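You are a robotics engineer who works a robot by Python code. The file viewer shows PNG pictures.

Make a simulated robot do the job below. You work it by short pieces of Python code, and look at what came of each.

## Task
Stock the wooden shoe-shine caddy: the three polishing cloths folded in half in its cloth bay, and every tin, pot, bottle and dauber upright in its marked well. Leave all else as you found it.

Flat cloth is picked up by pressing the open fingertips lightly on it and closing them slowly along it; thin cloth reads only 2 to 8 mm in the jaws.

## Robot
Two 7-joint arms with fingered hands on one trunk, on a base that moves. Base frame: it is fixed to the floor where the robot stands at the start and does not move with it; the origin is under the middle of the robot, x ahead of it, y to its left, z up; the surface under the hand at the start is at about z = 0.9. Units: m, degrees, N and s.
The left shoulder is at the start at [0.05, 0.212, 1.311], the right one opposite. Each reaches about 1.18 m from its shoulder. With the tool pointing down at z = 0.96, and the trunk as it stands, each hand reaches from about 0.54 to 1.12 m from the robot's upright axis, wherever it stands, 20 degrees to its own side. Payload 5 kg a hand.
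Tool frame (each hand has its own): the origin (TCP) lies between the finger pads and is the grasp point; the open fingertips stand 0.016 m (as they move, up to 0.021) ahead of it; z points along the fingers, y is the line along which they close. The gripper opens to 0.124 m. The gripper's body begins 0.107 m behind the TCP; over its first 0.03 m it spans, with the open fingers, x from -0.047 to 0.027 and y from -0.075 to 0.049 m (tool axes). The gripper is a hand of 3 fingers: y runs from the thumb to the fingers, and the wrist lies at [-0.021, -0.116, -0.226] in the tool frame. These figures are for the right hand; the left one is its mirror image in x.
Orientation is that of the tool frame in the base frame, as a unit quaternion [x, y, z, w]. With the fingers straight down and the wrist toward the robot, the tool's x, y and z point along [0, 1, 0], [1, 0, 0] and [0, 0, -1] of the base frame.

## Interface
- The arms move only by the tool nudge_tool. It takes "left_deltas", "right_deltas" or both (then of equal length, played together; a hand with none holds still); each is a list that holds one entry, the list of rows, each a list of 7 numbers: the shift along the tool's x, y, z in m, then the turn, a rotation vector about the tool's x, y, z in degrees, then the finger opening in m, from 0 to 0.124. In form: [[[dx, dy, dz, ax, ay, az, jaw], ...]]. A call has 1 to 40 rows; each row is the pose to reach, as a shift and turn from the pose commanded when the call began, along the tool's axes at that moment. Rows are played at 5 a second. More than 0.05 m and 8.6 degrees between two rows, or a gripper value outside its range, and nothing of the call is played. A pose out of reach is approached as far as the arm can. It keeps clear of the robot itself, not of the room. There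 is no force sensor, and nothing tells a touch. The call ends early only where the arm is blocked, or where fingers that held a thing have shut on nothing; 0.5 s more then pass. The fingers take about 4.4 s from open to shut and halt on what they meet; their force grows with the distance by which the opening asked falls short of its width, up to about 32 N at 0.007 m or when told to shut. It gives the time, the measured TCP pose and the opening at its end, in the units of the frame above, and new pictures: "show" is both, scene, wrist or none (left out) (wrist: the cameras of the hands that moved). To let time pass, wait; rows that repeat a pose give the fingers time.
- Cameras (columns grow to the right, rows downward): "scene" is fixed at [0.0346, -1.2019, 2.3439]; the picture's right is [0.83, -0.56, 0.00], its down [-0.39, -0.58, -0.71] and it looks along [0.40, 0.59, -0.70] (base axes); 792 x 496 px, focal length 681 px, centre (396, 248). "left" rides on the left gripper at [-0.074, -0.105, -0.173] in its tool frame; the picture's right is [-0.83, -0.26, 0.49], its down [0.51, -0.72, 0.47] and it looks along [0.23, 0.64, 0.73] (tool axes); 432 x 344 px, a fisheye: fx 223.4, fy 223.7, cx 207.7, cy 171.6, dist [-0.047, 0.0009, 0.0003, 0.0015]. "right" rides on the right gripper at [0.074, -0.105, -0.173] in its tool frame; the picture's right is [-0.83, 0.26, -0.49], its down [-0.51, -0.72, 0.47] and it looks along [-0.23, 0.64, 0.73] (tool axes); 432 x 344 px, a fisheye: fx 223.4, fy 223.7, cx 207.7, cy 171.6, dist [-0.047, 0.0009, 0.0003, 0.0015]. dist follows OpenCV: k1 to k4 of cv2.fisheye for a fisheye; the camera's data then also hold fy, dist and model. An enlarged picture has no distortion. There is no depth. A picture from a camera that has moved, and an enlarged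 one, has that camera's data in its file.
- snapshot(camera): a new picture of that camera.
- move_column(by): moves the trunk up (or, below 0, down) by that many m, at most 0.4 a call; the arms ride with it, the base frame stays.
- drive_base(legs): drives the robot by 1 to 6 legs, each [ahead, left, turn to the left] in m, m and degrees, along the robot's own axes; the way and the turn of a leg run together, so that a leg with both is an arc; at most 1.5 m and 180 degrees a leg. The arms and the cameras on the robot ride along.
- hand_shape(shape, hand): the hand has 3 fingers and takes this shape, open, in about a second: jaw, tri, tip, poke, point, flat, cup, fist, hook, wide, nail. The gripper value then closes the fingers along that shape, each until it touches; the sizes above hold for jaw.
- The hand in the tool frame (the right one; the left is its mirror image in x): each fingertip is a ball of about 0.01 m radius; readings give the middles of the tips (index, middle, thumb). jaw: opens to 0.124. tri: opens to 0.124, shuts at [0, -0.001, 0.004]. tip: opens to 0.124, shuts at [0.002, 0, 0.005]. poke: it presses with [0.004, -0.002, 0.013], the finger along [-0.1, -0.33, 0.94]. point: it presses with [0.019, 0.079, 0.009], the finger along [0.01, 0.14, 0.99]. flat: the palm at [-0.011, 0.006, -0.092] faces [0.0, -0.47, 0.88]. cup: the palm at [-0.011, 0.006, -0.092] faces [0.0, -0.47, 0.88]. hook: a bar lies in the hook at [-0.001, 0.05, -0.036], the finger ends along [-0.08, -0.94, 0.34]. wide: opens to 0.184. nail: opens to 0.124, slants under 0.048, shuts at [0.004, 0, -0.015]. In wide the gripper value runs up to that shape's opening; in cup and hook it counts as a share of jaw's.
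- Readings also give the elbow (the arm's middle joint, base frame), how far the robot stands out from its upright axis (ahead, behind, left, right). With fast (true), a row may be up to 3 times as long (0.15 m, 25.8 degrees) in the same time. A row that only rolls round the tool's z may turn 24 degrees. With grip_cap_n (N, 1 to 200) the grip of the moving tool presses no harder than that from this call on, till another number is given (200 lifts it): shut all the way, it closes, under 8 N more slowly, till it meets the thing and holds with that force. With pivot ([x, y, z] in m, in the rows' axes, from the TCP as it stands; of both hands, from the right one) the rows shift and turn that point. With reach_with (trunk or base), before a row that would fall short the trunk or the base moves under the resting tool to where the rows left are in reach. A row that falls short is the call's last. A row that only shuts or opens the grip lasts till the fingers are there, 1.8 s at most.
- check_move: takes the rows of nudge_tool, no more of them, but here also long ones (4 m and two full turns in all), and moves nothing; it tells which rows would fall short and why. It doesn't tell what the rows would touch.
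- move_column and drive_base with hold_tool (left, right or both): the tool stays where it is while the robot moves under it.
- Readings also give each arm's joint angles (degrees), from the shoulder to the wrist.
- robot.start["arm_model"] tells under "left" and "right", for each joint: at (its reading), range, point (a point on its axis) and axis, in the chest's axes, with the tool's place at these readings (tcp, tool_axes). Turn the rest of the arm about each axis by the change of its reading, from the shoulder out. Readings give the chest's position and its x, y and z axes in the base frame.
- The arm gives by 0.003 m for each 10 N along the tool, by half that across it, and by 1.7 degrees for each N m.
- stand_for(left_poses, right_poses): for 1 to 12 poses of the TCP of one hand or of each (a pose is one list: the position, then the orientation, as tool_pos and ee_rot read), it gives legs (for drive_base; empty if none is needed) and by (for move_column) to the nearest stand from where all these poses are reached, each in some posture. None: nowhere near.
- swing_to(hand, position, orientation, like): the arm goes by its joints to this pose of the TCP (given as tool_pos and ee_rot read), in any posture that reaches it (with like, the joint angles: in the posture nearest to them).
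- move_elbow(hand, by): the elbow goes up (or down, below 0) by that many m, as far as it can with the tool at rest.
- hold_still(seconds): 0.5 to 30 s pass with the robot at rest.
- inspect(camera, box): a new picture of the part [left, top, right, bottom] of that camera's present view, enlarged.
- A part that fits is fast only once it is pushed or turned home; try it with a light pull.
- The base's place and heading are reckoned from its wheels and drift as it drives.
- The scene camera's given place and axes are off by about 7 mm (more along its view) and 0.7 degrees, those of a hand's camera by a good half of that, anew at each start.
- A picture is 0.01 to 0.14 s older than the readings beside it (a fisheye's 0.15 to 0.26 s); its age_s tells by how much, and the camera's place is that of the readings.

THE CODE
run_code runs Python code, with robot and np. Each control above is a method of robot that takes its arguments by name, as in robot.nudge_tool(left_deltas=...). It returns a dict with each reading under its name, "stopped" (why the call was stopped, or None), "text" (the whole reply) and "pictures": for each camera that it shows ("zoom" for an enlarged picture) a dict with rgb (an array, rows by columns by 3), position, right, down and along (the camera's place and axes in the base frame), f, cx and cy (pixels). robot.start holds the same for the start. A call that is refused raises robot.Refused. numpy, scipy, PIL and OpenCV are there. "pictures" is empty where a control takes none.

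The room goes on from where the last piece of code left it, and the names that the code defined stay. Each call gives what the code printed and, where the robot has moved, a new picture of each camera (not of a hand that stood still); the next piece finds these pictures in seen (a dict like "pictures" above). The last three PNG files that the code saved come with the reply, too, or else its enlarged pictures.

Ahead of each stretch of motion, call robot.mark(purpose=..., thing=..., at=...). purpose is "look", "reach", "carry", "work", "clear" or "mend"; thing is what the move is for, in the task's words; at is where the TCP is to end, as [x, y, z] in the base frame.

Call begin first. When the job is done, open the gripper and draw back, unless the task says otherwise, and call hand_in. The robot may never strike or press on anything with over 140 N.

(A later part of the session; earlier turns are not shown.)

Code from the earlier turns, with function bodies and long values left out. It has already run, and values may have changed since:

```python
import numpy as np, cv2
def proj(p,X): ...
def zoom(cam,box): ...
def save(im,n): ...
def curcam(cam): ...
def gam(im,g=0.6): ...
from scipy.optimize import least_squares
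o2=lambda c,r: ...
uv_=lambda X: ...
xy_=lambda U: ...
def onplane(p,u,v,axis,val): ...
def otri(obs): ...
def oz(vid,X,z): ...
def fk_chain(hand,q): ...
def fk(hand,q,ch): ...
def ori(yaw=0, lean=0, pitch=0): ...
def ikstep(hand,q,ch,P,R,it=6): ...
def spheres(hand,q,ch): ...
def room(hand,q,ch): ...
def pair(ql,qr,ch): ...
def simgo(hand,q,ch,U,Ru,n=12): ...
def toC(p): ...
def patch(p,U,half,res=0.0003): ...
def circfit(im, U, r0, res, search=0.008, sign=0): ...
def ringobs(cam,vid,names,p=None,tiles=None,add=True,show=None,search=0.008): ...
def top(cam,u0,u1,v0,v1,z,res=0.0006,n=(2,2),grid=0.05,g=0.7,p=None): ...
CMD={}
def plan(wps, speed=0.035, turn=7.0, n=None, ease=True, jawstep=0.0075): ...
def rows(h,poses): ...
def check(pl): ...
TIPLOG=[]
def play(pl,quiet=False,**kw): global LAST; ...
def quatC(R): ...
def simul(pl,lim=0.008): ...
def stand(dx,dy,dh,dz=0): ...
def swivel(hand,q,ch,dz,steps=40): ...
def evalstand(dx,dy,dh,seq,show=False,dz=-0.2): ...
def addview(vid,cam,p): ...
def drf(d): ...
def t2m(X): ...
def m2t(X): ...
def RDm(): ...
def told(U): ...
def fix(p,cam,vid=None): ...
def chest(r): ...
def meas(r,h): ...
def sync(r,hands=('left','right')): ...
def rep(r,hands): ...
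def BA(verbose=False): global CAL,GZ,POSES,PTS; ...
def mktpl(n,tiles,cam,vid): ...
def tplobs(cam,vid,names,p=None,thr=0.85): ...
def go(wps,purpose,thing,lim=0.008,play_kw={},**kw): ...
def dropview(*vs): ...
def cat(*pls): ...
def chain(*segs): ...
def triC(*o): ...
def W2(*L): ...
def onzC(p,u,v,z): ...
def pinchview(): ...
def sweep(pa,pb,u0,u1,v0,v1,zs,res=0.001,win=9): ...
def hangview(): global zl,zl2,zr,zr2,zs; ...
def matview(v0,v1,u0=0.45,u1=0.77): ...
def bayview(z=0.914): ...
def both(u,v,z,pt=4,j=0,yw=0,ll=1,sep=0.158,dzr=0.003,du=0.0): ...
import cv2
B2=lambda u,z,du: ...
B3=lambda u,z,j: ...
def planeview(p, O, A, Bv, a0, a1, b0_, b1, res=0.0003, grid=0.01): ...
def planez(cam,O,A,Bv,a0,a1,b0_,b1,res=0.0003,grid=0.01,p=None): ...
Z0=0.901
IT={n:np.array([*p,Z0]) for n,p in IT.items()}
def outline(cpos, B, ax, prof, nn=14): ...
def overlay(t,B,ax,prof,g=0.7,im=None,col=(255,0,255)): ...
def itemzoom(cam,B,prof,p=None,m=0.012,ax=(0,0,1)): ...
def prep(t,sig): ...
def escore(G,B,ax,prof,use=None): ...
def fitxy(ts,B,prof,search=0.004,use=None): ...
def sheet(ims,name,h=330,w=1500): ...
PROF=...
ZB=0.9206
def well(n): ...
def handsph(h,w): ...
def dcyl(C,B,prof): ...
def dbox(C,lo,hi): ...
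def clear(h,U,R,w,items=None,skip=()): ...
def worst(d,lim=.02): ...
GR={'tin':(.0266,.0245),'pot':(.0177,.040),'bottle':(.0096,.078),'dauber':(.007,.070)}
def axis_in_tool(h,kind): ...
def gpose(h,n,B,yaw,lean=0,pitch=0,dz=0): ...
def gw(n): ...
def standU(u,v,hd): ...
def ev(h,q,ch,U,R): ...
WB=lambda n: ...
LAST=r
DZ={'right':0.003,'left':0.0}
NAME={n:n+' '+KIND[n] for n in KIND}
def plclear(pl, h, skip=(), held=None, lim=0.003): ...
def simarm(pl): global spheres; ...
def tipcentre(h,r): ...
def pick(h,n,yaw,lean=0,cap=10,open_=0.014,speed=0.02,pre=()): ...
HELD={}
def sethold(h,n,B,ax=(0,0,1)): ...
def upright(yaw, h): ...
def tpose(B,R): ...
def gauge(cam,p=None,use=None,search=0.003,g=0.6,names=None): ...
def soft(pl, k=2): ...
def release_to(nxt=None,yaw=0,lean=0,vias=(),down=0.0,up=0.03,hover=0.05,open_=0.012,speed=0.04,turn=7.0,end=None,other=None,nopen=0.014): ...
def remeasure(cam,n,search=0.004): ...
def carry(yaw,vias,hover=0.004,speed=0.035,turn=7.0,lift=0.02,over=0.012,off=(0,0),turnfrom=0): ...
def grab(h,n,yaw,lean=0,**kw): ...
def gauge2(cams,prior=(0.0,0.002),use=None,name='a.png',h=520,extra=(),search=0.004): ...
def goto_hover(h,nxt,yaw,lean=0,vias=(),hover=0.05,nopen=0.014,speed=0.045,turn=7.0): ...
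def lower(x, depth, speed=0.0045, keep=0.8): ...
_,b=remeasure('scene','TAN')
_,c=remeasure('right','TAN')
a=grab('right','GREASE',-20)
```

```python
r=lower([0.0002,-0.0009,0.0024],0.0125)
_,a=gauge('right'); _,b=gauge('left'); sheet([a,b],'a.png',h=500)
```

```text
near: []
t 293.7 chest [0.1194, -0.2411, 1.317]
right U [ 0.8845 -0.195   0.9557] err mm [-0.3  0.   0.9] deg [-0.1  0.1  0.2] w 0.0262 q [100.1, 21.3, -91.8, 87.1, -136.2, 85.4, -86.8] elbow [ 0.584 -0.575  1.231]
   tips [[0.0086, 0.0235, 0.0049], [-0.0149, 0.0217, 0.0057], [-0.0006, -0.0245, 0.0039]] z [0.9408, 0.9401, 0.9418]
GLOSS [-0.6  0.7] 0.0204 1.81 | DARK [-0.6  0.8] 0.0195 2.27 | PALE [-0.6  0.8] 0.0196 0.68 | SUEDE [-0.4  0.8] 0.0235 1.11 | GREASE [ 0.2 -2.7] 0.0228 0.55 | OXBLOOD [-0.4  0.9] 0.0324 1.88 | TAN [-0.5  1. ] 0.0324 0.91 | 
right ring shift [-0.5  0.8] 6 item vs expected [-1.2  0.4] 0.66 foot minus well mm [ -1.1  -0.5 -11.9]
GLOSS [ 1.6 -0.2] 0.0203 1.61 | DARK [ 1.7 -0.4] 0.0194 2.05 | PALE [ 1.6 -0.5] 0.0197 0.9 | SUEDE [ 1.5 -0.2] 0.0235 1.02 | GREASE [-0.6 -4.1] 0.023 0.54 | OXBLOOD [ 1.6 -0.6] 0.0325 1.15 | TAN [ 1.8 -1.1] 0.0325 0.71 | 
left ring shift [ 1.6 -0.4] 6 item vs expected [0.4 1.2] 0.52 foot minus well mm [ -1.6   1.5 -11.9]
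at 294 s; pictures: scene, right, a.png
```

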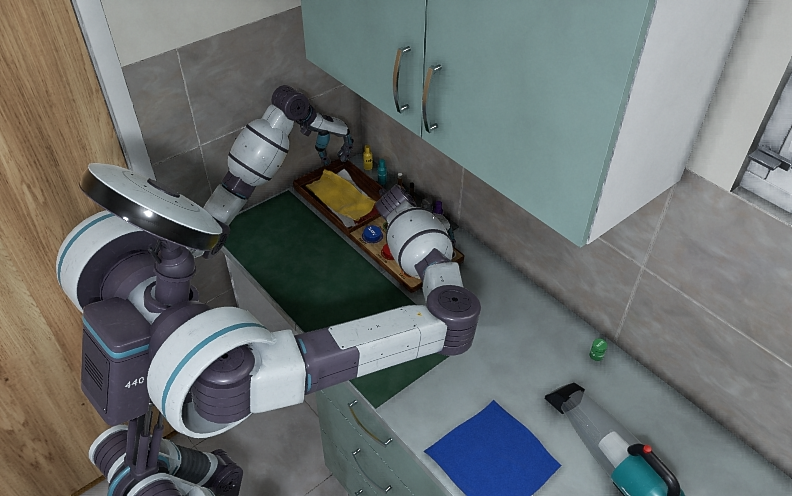

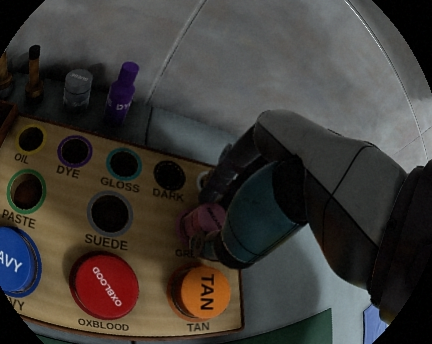

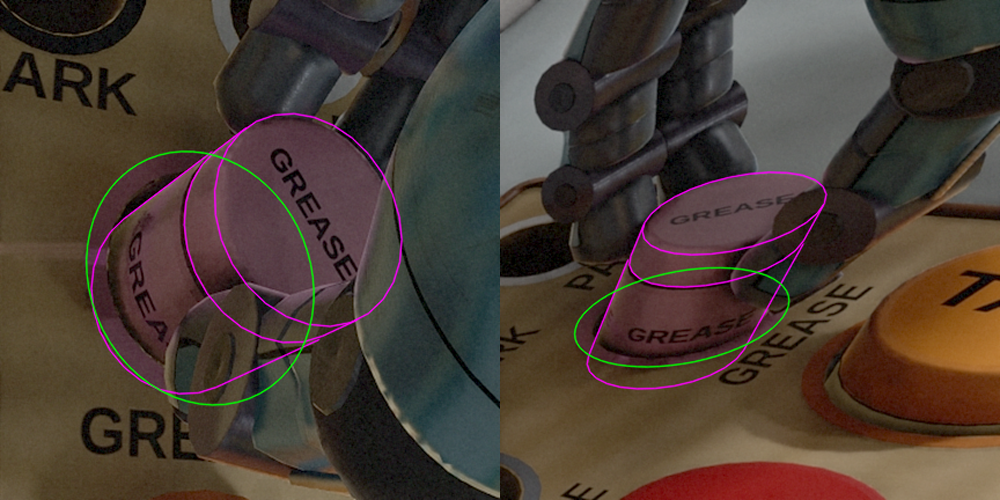

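```python
r=release_to('PASTE',-58,vias=[[0.92,-0.42,1.0],[0.975,-0.63,1.0]],down=0.003,speed=0.045,hover=0.04,nopen=0.013)
B,a=remeasure('right','PASTE'); _,b=remeasure('scene','GREASE'); sheet([a,b],'a.png',h=400)
```

```text
rows 19 {} {'right': [102.0, 46.0, -88.0, 65.0, -131.0, 79.0, -95.0]}
  near: [(0.0094, 'TAN', 'ttip', 1), (0.0127, 'block', 'tip', 0)]
  near: []
opened 0.0408 err [-0.3  0.1 -0.4]
t 299.5 chest [0.1196, -0.241, 1.317]
right U [ 0.9983 -0.7185  0.9905] err mm [0.9 0.4 0.3] deg [-0.   0.1  0.1] w 0.042 q [101.8, 46.3, -87.7, 64.4, -130.6, 79.4, -94.9] elbow [ 0.497 -0.761  1.261]
   tips [[0.0081, 0.0321, 0.0049], [-0.0162, 0.0324, 0.0056], [-0.0001, -0.0321, 0.0043]] z [0.9756, 0.9749, 0.9762]
right PASTE [ 0.9952 -0.7211  0.901 ] [0.  0.8 0. ] 0.81
scene GREASE [ 0.8819 -0.1998  0.9056] [-0.6 -1.2  0. ] 0.81
at 300 s; pictures: scene, right, a.png
```

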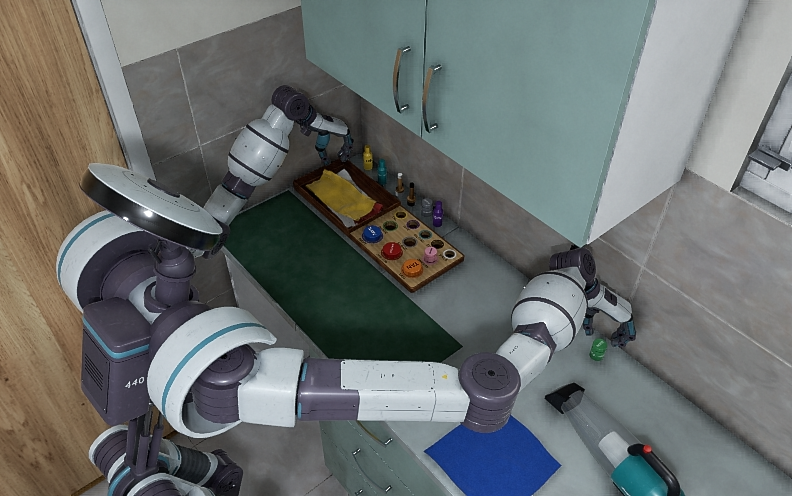

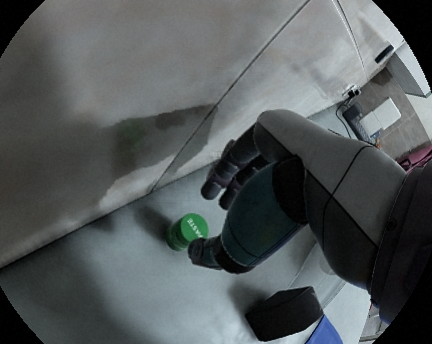

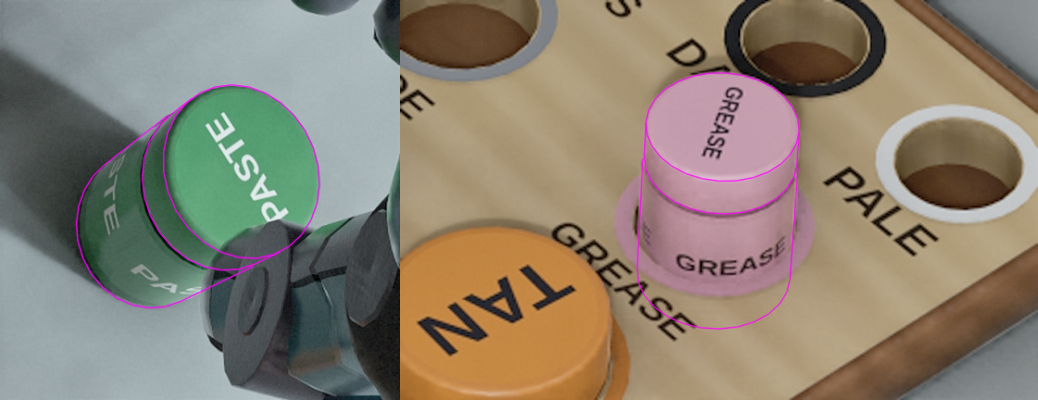

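```python
IT['PASTE']=np.array([0.9952,-0.7211,Z0])
a=grab('right','PASTE',-58,open_=0.013)
if a is not None and 0.022<LAST['right_width']<0.034:
    r=carry(-10,[[0.965,-0.60,0.955],[0.91,-0.28,0.973],[0.89,-0.13,0.968]],lift=0.022,hover=0.002,speed=0.045,off=(-0.0003,-0.0003),over=0.018)
    x=gauge2(['right','left'],(0.003,0.001),extra=[a],h=490)
```

```text
rows 4 {} {'right': [99.0, 46.0, -88.0, 63.0, -131.0, 77.0, -93.0]}
  near: []
t 302.1 chest [0.1197, -0.241, 1.3169]
right U [ 0.9983 -0.7181  0.9504] err mm [0.9 0.  0.2] deg [-0.1  0.1  0.1] w 0.0269 q [99.2, 45.4, -88.2, 63.0, -131.5, 76.7, -93.5] elbow [ 0.499 -0.756  1.244]
   tips [[0.0079, 0.0218, 0.0049], [-0.0167, 0.0215, 0.0051], [0.0006, -0.027, 0.004]] z [0.9355, 0.9354, 0.9364]
centre (array([-0.0041, -0.0013]), 0.0161) expected [-0.0035  0.0014  0.0042] 0.0306
right PASTE [ 0.993  -0.7186  0.901 ] [-2.2  2.5  0. ] 0.73
in tool [-0.0047 -0.0025  0.0494]
  rows 25 {} {'right': [101.0, 3.0, -91.0, 70.0, -135.0, 82.0, -94.0]}
  near: []
STOPPED stopped in row 8 (right hand): the held thing left the tool; the commanded pose is now the measured one
t 304.2 chest [0.1196, -0.2417, 1.317]
right U [ 0.9603 -0.5442  1.0098] err mm [  75.  -532.8   37.8] deg [  0.2  -0.3 -35.8] w 0.0 q [102.7, 43.5, -87.7, 81.9, -132.2, 85.9, -89.6] elbow [ 0.512 -0.744  1.265]
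   tips [[0.0082, 0.007, 0.0059], [-0.0162, 0.009, 0.0054], [-0.0002, -0.0112, 0.0041]] z [0.9939, 0.9944, 0.9957]

right ring shift [0. 0.] 0 item vs expected [ 4.2 -0.1] 0.25 foot minus well mm [  77.3 -530.5   39.5]
OIL [ 1.7 -1.1] 0.0205 0.95 | DYE [ 1.5 -1.1] 0.0205 1.67 | GLOSS [ 1.6 -1.2] 0.0203 1.68 | PASTE [ 1.4 -1.1] 0.0235 1.49 | SUEDE [ 1.5 -1.3] 0.0235 0.98 | NAVY [ 1.4 -1.2] 0.0323 1.22 | OXBLOOD [ 1.5 -1.5] 0.0324 1.17 | 
Traceback (most recent call last):
  File "code127", line 7, in gauge
    t=itemzoom(cam,B,pr,p,0.012); Bf,s=fitxy([t],B,pr,search,use)
  File "code116", line 26, in itemzoom
    return fix(zoomat(cam,pts,fix(p,cam),1),cam)
               ~~~~~~^^^^^^^^^^^^^^^^^^^^^^
  File "code5", line 9, in zoomat
    return zoom(cam,[l,t,r,b])
  File "code3", line 27, in zoom
    def zoom(cam,box): return robot.inspect(camera=cam,box=[int(b) for b in box])['pictures']['zoom']
                              ~~~~~~~~~~~~~^^^^^^^^^^^^^^^^^^^^^^^^^^^^^^^^^^^^^^
Refused: the op, or a key or number that it needs
at 304 s; pictures: scene, right, 1176_zoom.png, 1177_zoom.png, 1178_zoom.png
```

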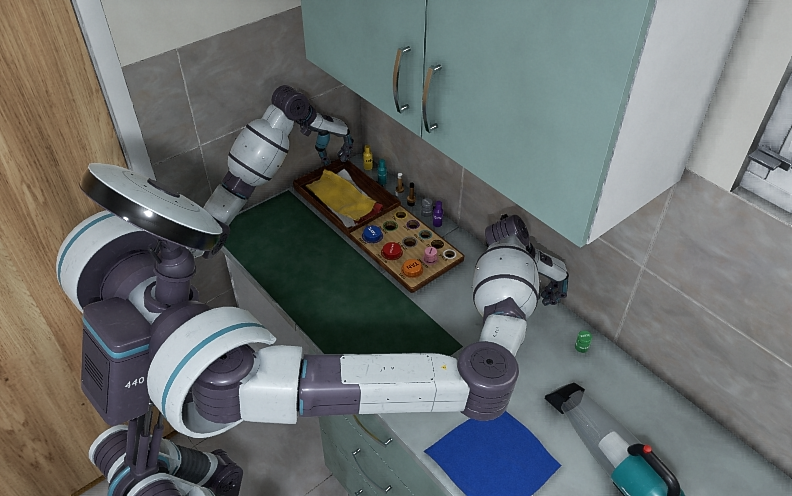

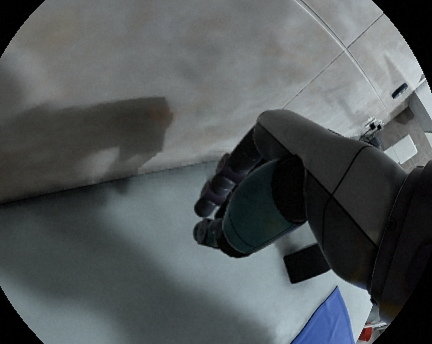

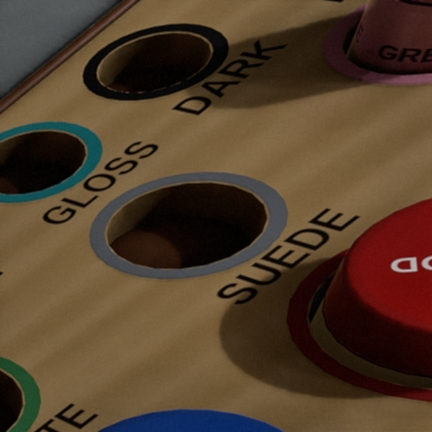

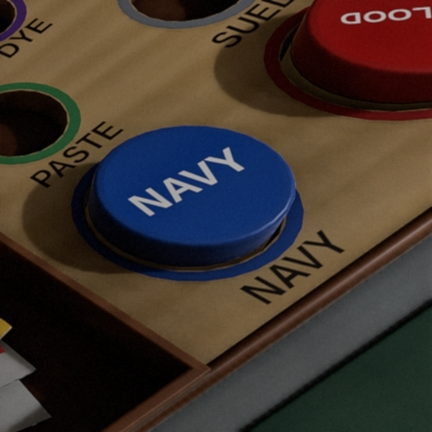

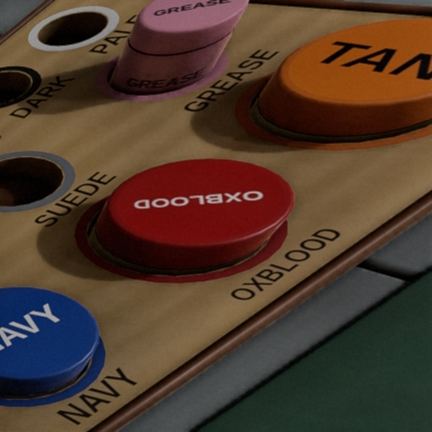

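```python
sync(LAST,['right']); HELD.clear()
t=fix(zoom('scene',[563,322,603,360]),'scene')
print(t['rgb'].shape)
sheet([a,gam(t['rgb'],0.8)],'a.png',h=600)
for x in TIPLOG[-22:]: print(x[0],x[2],x[3])
```

```text
(496, 792, 3)
right 0.0622 [[0.0095, 0.0399, 0.0049], [-0.016, 0.04, 0.0051], [-0.0001, -0.0424, 0.0035]]
right 0.0463 [[0.0087, 0.0316, 0.0053], [-0.0152, 0.0327, 0.0048], [-0.0005, -0.0347, 0.0032]]
right 0.0461 [[0.0087, 0.0316, 0.0053], [-0.0152, 0.0312, 0.0045], [-0.0005, -0.0347, 0.0032]]
right 0.0461 [[0.0087, 0.0316, 0.0053], [-0.0152, 0.0312, 0.0045], [-0.0005, -0.0347, 0.0032]]
right 0.065 [[0.0084, 0.0432, 0.0046], [-0.0165, 0.0417, 0.0054], [-0.0007, -0.0427, 0.0044]]
right 0.0612 [[0.0081, 0.0413, 0.0053], [-0.0158, 0.0399, 0.0031], [-0.0002, -0.043, 0.0034]]
right 0.0629 [[0.0081, 0.0413, 0.0053], [-0.0167, 0.0412, 0.005], [-0.0001, -0.0415, 0.0036]]
right 0.0629 [[0.0081, 0.0413, 0.0053], [-0.0167, 0.0412, 0.005], [-0.0001, -0.0415, 0.0036]]
right 0.0466 [[0.0092, 0.0335, 0.0048], [-0.016, 0.0318, 0.0056], [-0.0002, -0.0341, 0.0028]]
right 0.0458 [[0.009, 0.032, 0.0047], [-0.0156, 0.0312, 0.0054], [-0.0002, -0.0341, 0.0028]]
right 0.0458 [[0.009, 0.032, 0.0047], [-0.0156, 0.0312, 0.0054], [-0.0002, -0.0341, 0.0028]]
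right 0.0617 [[0.0079, 0.0417, 0.0054], [-0.0166, 0.0399, 0.0054], [-0.0008, -0.0421, 0.0038]]
right 0.0432 [[0.0081, 0.0321, 0.005], [-0.0159, 0.0315, 0.0044], [0.0002, -0.0333, 0.0042]]
right 0.0432 [[0.0081, 0.0321, 0.005], [-0.0159, 0.0315, 0.0044], [0.0002, -0.0333, 0.0042]]
right 0.0262 [[0.0086, 0.0235, 0.0049], [-0.0159, 0.0223, 0.0049], [0.0004, -0.0261, 0.0033]]
right 0.0262 [[0.0086, 0.0235, 0.0049], [-0.0151, 0.0235, 0.0053], [-0.0006, -0.0245, 0.0039]]
right 0.0262 [[0.0086, 0.0235, 0.0049], [-0.0149, 0.0217, 0.0057], [-0.0006, -0.0245, 0.0039]]
right 0.0408 [[0.0096, 0.0311, 0.0049], [-0.0147, 0.0302, 0.0047], [-0.0001, -0.0321, 0.0043]]
right 0.042 [[0.0081, 0.0321, 0.0049], [-0.0162, 0.0324, 0.0056], [-0.0001, -0.0321, 0.0043]]
right 0.042 [[0.0081, 0.0321, 0.0049], [-0.0162, 0.0324, 0.0056], [-0.0001, -0.0321, 0.0043]]
right 0.0269 [[0.0079, 0.0218, 0.0049], [-0.0167, 0.0215, 0.0051], [0.0006, -0.027, 0.004]]
right 0.0 [[0.0082, 0.007, 0.0059], [-0.0162, 0.009, 0.0054], [-0.0002, -0.0112, 0.0041]]
at 304 s; pictures: a.png
```

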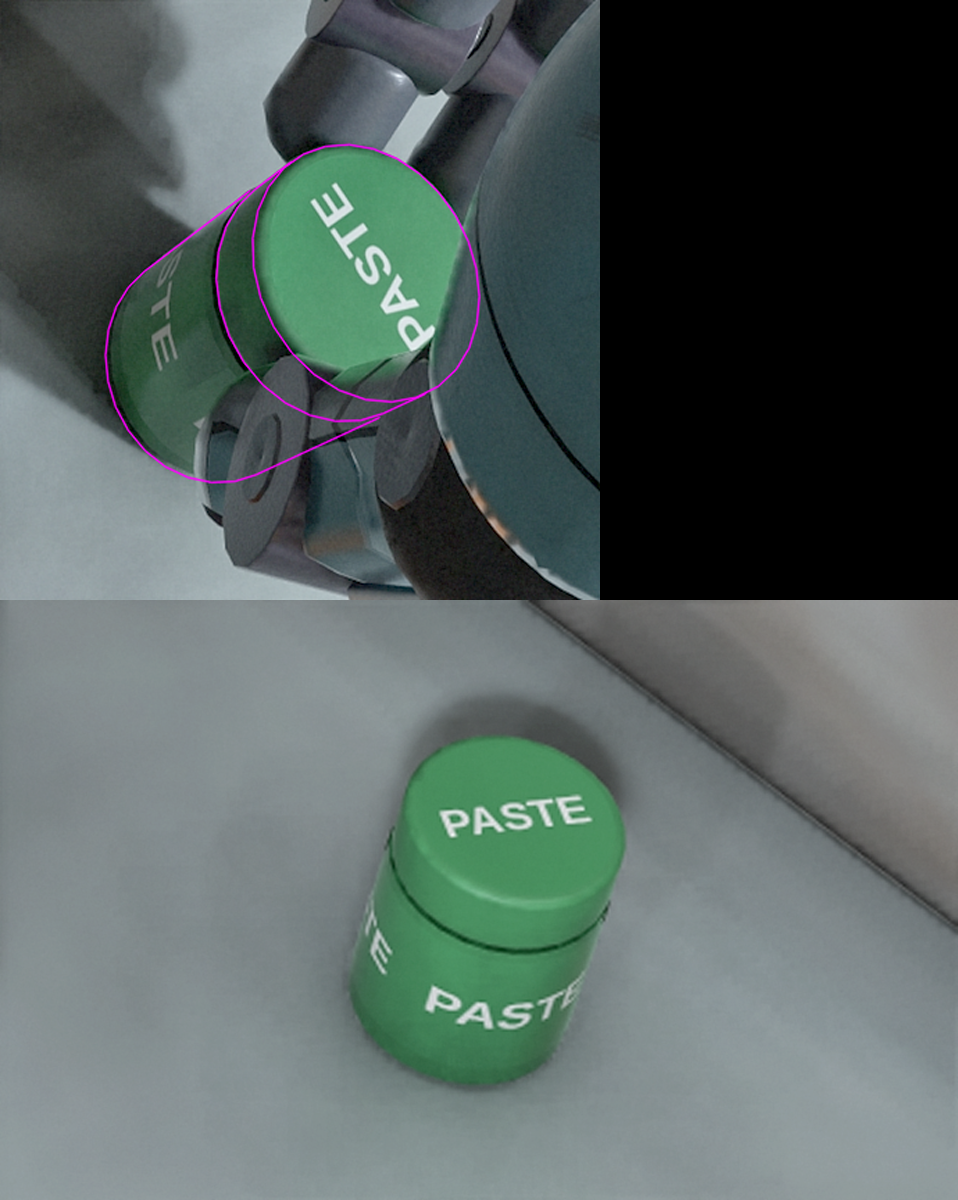

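```python
IT['PASTE']=np.array([*onzC(t,425,183,0.9498)[:2],Z0]); print(IT['PASTE'])
B,b=remeasure('scene','PASTE',0.006); IT['PASTE']=B
GR['pot']=(.0177,.035)
def axis_in_tool(h,kind):
    return np.array([(-.0038 if h=='right' else .0038),{'tin':-.0008,'pot':-.0008,'bottle':-.0003,'dauber':.0005}[kind],.0042])
for yaw in (-10,-25,-35,-45,-60):
    U,R=gpose('right','PASTE',WB('PASTE'),yaw); print(yaw,worst(clear('right',U,R,gw('PASTE')+.008,skip=['PASTE'])))
h='right'; Un,Rn=gpose(h,'PASTE',IT['PASTE'],-58,dz=DZ[h]+0.045); wn=gw('PASTE')+0.013
Pc,Rc,_=CMD[h]
pl=soft(plan({h:[((Pc+Un)/2+[0,0,0.006],ori(-52),0.025),(Un,Rn,wn)]},speed=0.03,jawstep=0.0054),1)
if simarm(pl)&plclear(pl,h):
    robot.mark(purpose='mend',thing=NAME['PASTE'],at=told(Un)); r=play(pl)
    B,a=remeasure('right','PASTE'); sheet([a,b],'a.png',h=420)
```

```text
[ 0.9864 -0.6802  0.901 ]
scene PASTE [ 0.9866 -0.68    0.901 ] [0.1 0.1 0. ] 0.77
-10 [(0.0066, 'NAVY', 'ttip'), (0.0087, 'block', 'tip')]
-25 [(0.0087, 'block', 'tip'), (0.0115, 'NAVY', 'ttip')]
-35 [(0.0087, 'block', 'tip'), (0.0158, 'NAVY', 'ttip')]
-45 [(0.0087, 'block', 'tip'), (0.0167, 'bay', 'ttip')]
-60 [(0.0087, 'block', 'tip'), (0.0129, 'bay', 'ttip')]
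  rows 12 {} {'right': [101.0, 45.0, -87.0, 68.0, -132.0, 82.0, -91.0]}
  near: []
t 307.1 chest [0.1197, -0.2409, 1.317]
right U [ 0.9902 -0.6779  0.9889] err mm [-0.   0.8  0.7] deg [-0.1 -0.1  0. ] w 0.0413 q [101.3, 45.4, -87.1, 68.5, -131.8, 82.5, -90.9] elbow [ 0.501 -0.756  1.258]
   tips [[0.0093, 0.0307, 0.0046], [-0.016, 0.0312, 0.0048], [-0.0003, -0.032, 0.0047]] z [0.9744, 0.9742, 0.9741]
right PASTE [ 0.9862 -0.68    0.901 ] [-0.4  0.   0. ] 0.81
at 307 s; pictures: scene, right, a.png
```

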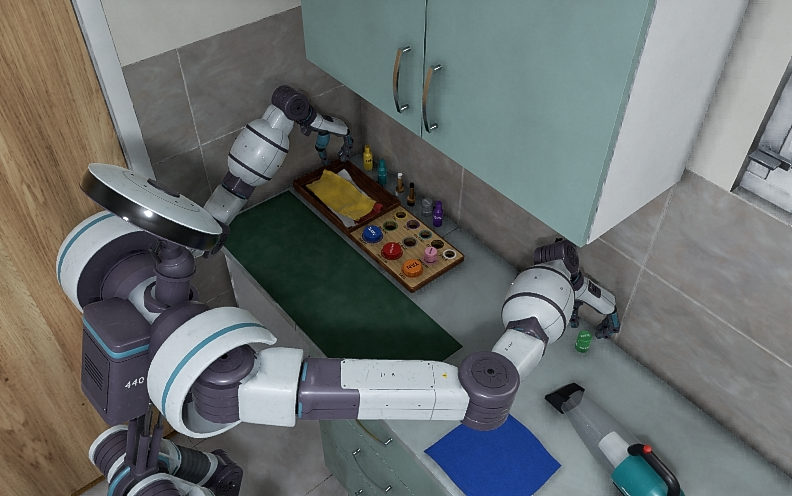

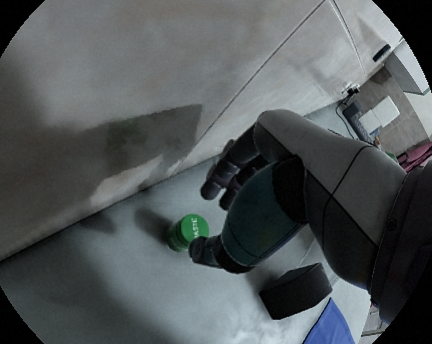

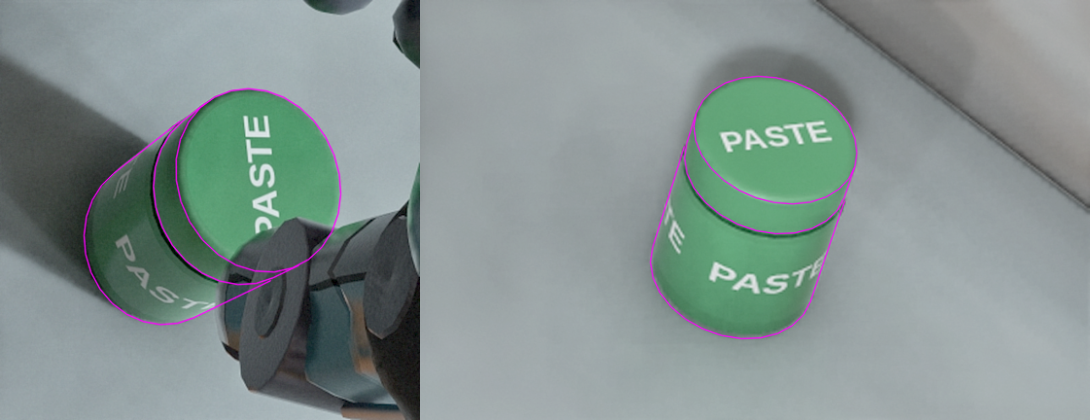

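```python
GR['pot']=(.0177,.032); IT['PASTE']=np.array([0.9862,-0.68,Z0])
a=grab('right','PASTE',-58,open_=0.013,cap=16)
t=itemzoom('scene',IT['PASTE'],PROF['pot'],m=0.03); im=overlay(t,IT['PASTE'],(0,0,1),PROF['pot']); tc=toC(t); P,R=meas(LAST,'right')
for x in LAST['right_fingertips']:
    X=P+R@x; c=proj(tc,X)[0]; cv2.circle(im,(int(c[0]),int(c[1])),int(0.01*t['f']/np.linalg.norm(X-tc['position'])),(255,255,0),1)
sheet([a,im],'a.png',h=550)
```

```text
rows 4 {} {'right': [98.0, 45.0, -88.0, 67.0, -133.0, 79.0, -89.0]}
  near: []
t 309.9 chest [0.1197, -0.2409, 1.3171]
right U [ 0.9901 -0.6783  0.941 ] err mm [0.3 0.4 0.8] deg [-0.1 -0.1  0. ] w 0.0276 q [98.2, 44.5, -87.9, 66.7, -133.0, 79.3, -89.2] elbow [ 0.503 -0.751  1.237]
   tips [[0.0091, 0.025, 0.0051], [-0.0154, 0.0228, 0.0047], [-0.0004, -0.0239, 0.0031]] z [0.926, 0.9263, 0.9278]
centre (array([-0.0011,  0.0016]), 0.0155) expected [-0.0038 -0.0008  0.0042] 0.0306
right PASTE [ 0.9867 -0.6807  0.901 ] [ 0.5 -0.7  0. ] 0.64
in tool [-0.0042  0.0001  0.04  ]
at 310 s; pictures: scene, right, a.png
```

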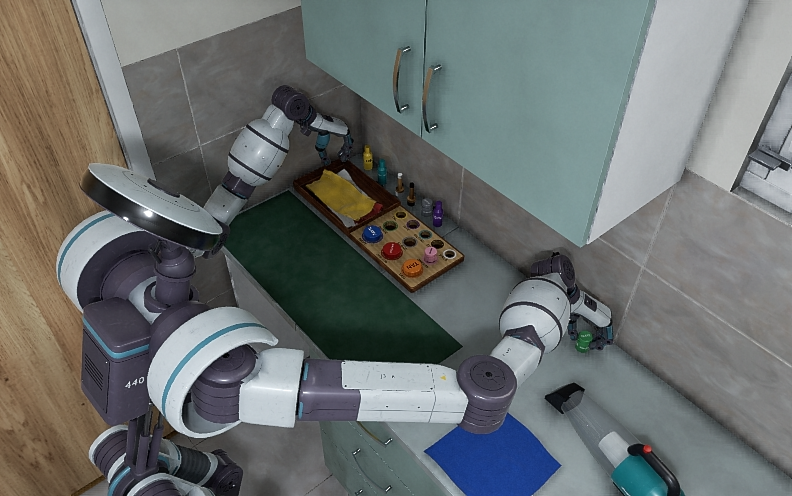

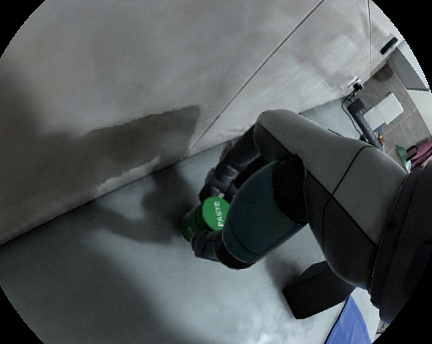

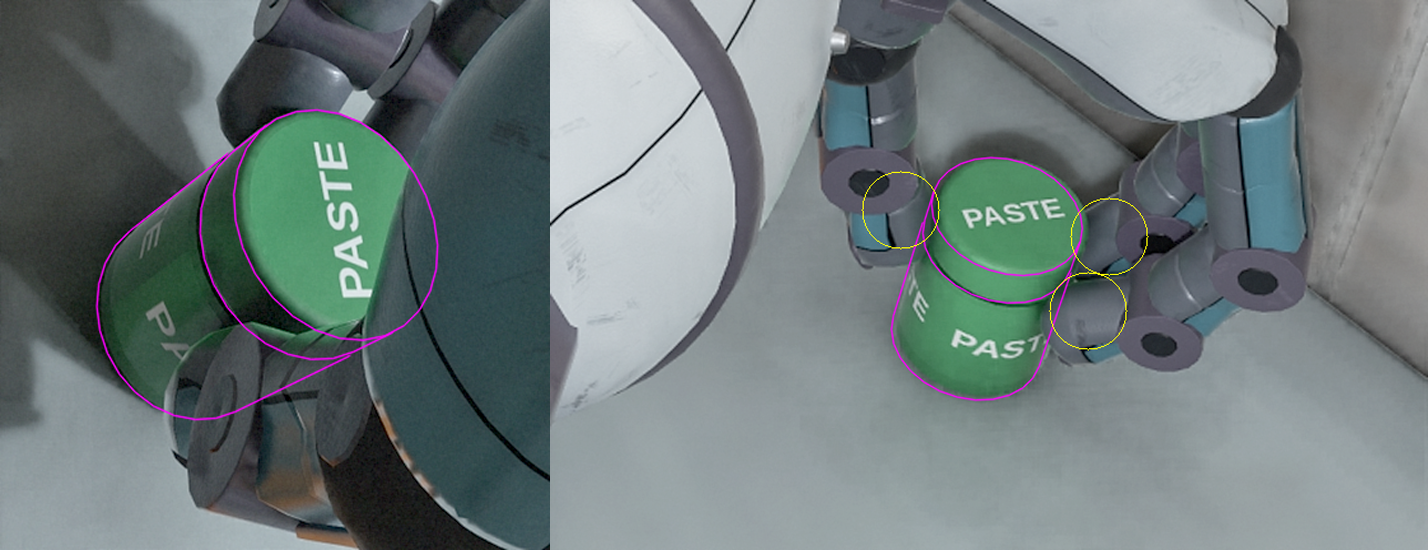

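```python
r=carry(-28,[[0.962,-0.58,0.945],[0.91,-0.28,0.972],[0.89,-0.13,0.968]],lift=0.015,hover=0.001,speed=0.04,off=(-0.0003,-0.0003),over=0.02)
if r and not r['stopped']:
    x=gauge2(['right','left'],(0.0035,0.0012),h=600)
```

```text
rows 25 {} {'right': [100.0, -2.0, -91.0, 64.0, -135.0, 91.0, -80.0]}
  near: [(0.0146, 'i_GREASE', 'item', 16)]
t 315.2 chest [0.1194, -0.241, 1.3173]
right U [ 0.8832 -0.0107  0.9617] err mm [-0.6  1.3  0.1] deg [-0.1 -0.1 -0. ] w 0.0259 q [100.5, -2.5, -91.6, 64.0, -134.8, 91.0, -80.0] elbow [ 0.59  -0.378  1.231]
   tips [[0.0088, 0.0212, 0.0053], [-0.0167, 0.0246, 0.0048], [0.0012, -0.0232, 0.0031]] z [0.9465, 0.947, 0.9485]
OIL [-1.4  2. ] 0.0204 1.01 | DYE [-1.5  2.2] 0.0206 0.77 | GLOSS [0.6 3.8] 0.0208 0.36 | PASTE [-1.4  2.4] 0.0233 0.94 | SUEDE [4.1 2.4] 0.0239 0.27 | NAVY [-1.1  2.2] 0.0323 1.27 | OXBLOOD [-0.7  2.6] 0.0325 1.08 | 
right ring shift [-1.4  2.2] 5 item vs expected [-1.9 -3.3] 0.52 foot minus well mm [-1.2 -4.6  0.9]
OIL [1.4 0.2] 0.0204 0.87 | DYE [1.9 0.9] 0.0197 0.42 | GLOSS [ 0.9 -3. ] 0.0208 0.32 | PASTE [1.3 0.1] 0.0235 1.06 | SUEDE [1.2 0.1] 0.0234 0.8 | NAVY [1.4 0.2] 0.0323 1.22 | OXBLOOD [ 1.5 -0.1] 0.0325 1.12 | 
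left ring shift [1.4 0.1] 5 item vs expected [-4.5  0.4] 0.47 foot minus well mm [-6.7  1.2  0.9]
=> offset mm [-3.2 -2.8] higher by -1.9 chi2 [204.6]
at 315 s; pictures: scene, right, a.png
```

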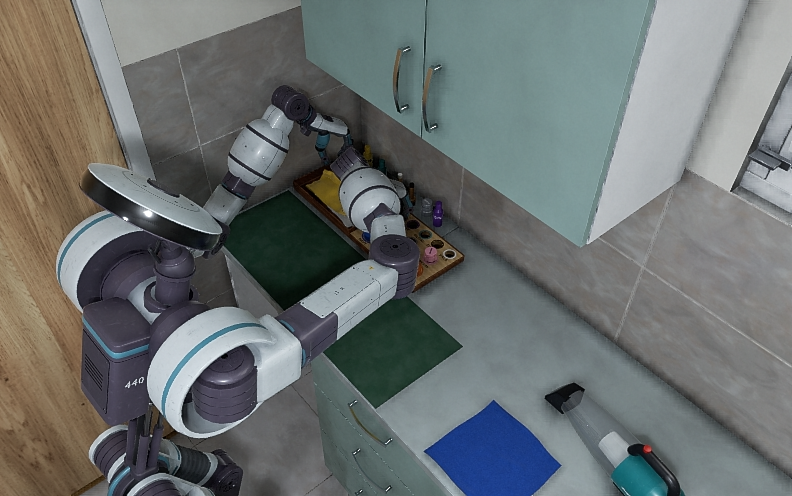

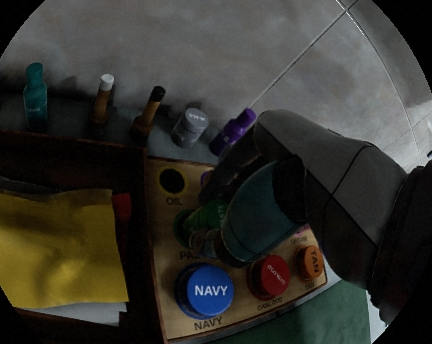

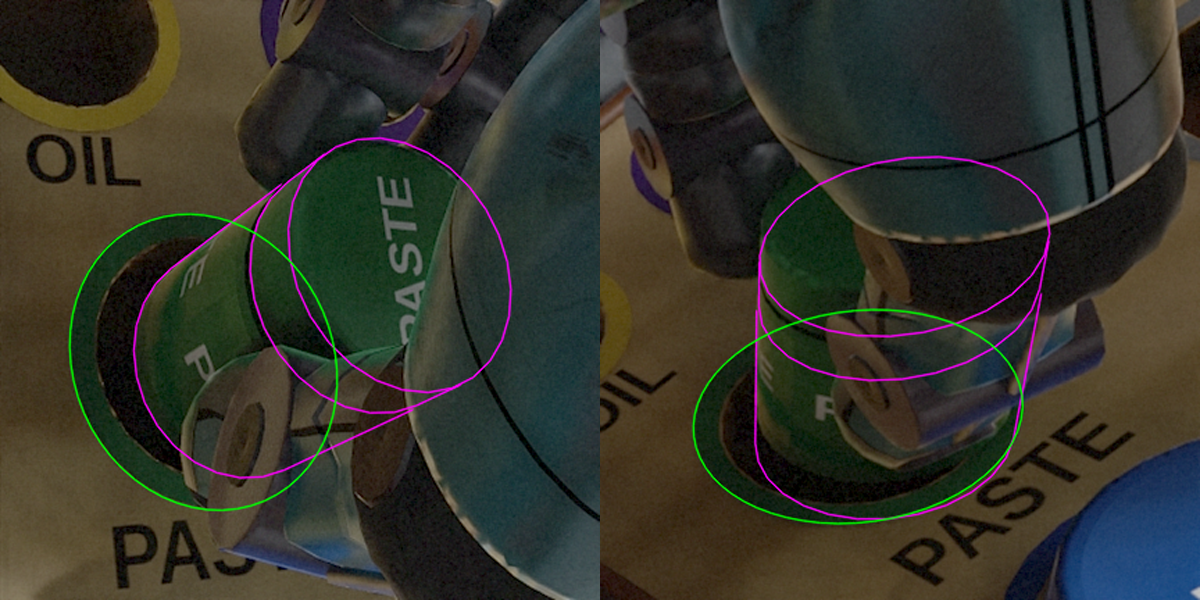

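```python
P,R=meas(LAST,'right'); Bx=P+R@HELD['b']; pr=PROF['pot']
def shifted(t,d):
    q=dict(t); q['position']=np.array(t['position'])-xy_([d[0],d[1],0]); return q
def avgzoom(cam,B,pr,m=0.012,k=6):
    p=curcam(cam); ts=[itemzoom(cam,B,pr,p,m) for _ in range(k)]; t=dict(ts[0]); t['rgb']=np.mean([x['rgb'] for x in ts],0).round().astype(np.uint8); return t
tr=shifted(avgzoom('right',Bx,pr),(-.0014,.0022)); tl=shifted(avgzoom('left',Bx,pr),(.0014,.0001))
def big(t,g=0.45,k=1.7):
    im=t['rgb'].astype(float); im=255*(np.clip(im/np.percentile(im,98),0,1))**0.7
    return cv2.resize(im.astype(np.uint8),None,fx=k,fy=k,interpolation=cv2.INTER_CUBIC)
save(np.hstack([big(tr),big(tl)]),'a.png'); print(tr['rgb'].shape,Bx,well('PASTE'))
```

```text
(432, 432, 3) [ 0.88159416 -0.01449828  0.92170157] [ 0.88236729 -0.01543657  0.92082865]
at 315 s; pictures: a.png
```

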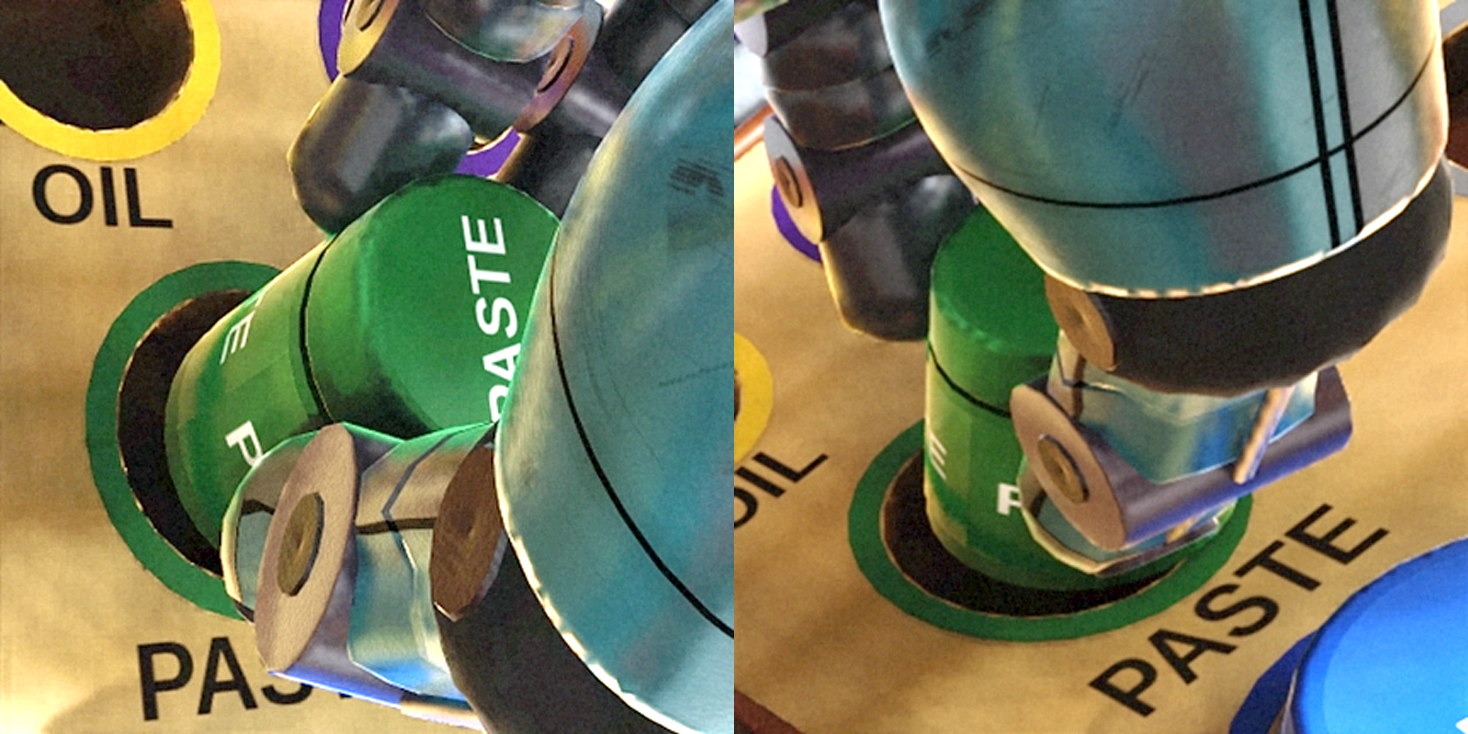

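```python
def segdist(q,pt):
    a=q[:-1];d=q[1:]-a; t=np.clip(((pt-a)*d).sum(1)/((d*d).sum(1)+1e-12),0,1); c=a+t[:,None]*d; i=np.linalg.norm(c-pt,axis=1).argmin(); n=np.array([d[i,1],-d[i,0]])/np.linalg.norm(d[i]); return (pt-c[i])@n
def fitpts(obs,B0,prof,sz=0.003,st=0.08,ax0=(0,0)):
    # obs: (picture, {curve index or tuple of indices: pixel list})
    def un(x): return np.array(B0)+x[:3],np.array([ax0[0]+x[3],ax0[1]+x[4],1])
    def f(x):
        B,ax=un(x); r=[]
        for t,D in obs:
            tc=toC(t); L=outline(np.array(tc['position']),B,ax,prof,30); sc=np.linalg.norm(B-tc['position'])/t['f']
            for k,pts in D:
                for p in pts: r.append(min([segdist(proj(tc,L[j]),np.array(p)) for j in np.atleast_1d(k)],key=abs)*sc/0.0003)
        return np.r_[r,x[2]/sz,x[3:]/st]
    s=least_squares(f,np.zeros(5),x_scale=[.001,.001,.001,.02,.02],loss='soft_l1'); B,ax=un(s.x); sd=np.sqrt(np.diag(np.linalg.inv(s.jac.T@s.jac)))
    print('foot',B.round(4),'tilt deg',np.degrees(ax[:2]).round(1),'sd',(sd[:3]*1000).round(1),np.degrees(sd[3:]).round(1),'rms',np.sqrt((s.fun**2).mean()).round(2)); return B,ax/np.linalg.norm(ax)
sc=lambda L,ox=0,k=1.7: [((x-ox+.5)/k-.5,(y+.5)/k-.5) for x,y in L]
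prg=[(.018,0,.037),(.0178,.0378,.0488)]
obs=[(tr,[(2,sc([(166,400),(165,430),(172,470),(190,510),(215,540)])),((0,1),sc([(215,325),(260,292),(310,252)])),(5,sc([(318,265),(303,320),(307,370),(325,415)])),(6,sc([(400,192),(450,175),(500,183),(545,208)]))]),
     (tl,[(2,sc([(935,540),(965,568),(1010,585),(1060,591),(1120,582),(1180,555)],734)),((0,1),sc([(925,400),(925,480)],734)),(5,sc([(932,355),(955,388),(1005,413)],734)),(6,sc([(935,262),(950,230),(975,207)],734))])]
B,ax=fitpts(obs,Bx+[0,0,.003],prg); print(((B-well('PASTE'))*1000).round(1),(R.T@(B+ax*.032-P)).round(4))
sheet([overlay(tr,B,ax,prg,0.5),overlay(tl,B,ax,prg,0.5)],'a.png',h=650)
```

```text
foot [ 0.8823 -0.0211  0.9195] tilt deg [-1.2  0.2] sd [0.4 0.5 1. ] [0.4 0.3] rms 0.96
[-0.1 -5.7 -1.3] [-0.0099  0.0034  0.0102]
at 315 s; pictures: a.png
```

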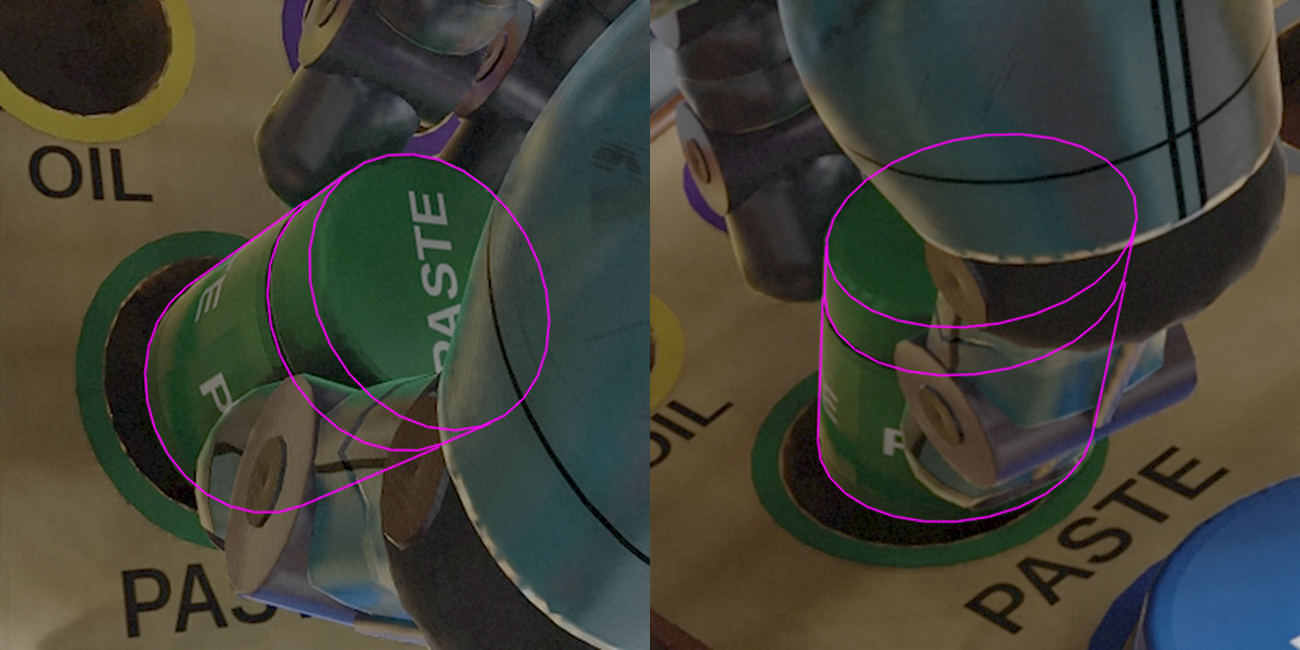

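```python
Pc,Rc,_=CMD['right']; P,R=meas(LAST,'right')
HELD['b']=R.T@(np.array([*(well('PASTE')[:2]+[-0.0009,-0.0042]),0.9218])-P)
U=Pc+[0.0009,0.0042,0]
pl={'right':[(U+[0,0,dz],Rc,0.0) for dz in (0.0018,-0.001,-0.005,-0.0085,-0.009)]}
robot.mark(purpose='carry',thing=NAME['PASTE'],at=told(pl['right'][-1][0])); r=play(pl,grip_cap_n=9)
P,R=meas(LAST,'right'); Bx=P+R@HELD['b']
tr=shifted(avgzoom('right',Bx,pr),(-.0014,.0022)); tl=shifted(avgzoom('left',Bx,pr),(.0014,.0001)); save(np.hstack([big(tr),big(tl)]),'a.png')
```

```text
t 316.7 chest [0.1197, -0.241, 1.3172]
right U [ 0.8846 -0.007   0.9517] err mm [-0.1  0.8 -0.9] deg [ 0.  -0.1 -0. ] w 0.0274 q [99.9, -3.2, -92.0, 62.7, -135.0, 90.2, -80.0] elbow [ 0.589 -0.371  1.227]
   tips [[0.0085, 0.0215, 0.0052], [-0.0154, 0.0242, 0.0052], [0.0003, -0.0236, 0.0033]] z [0.9366, 0.9366, 0.9383]
at 317 s; pictures: scene, right, a.png
```

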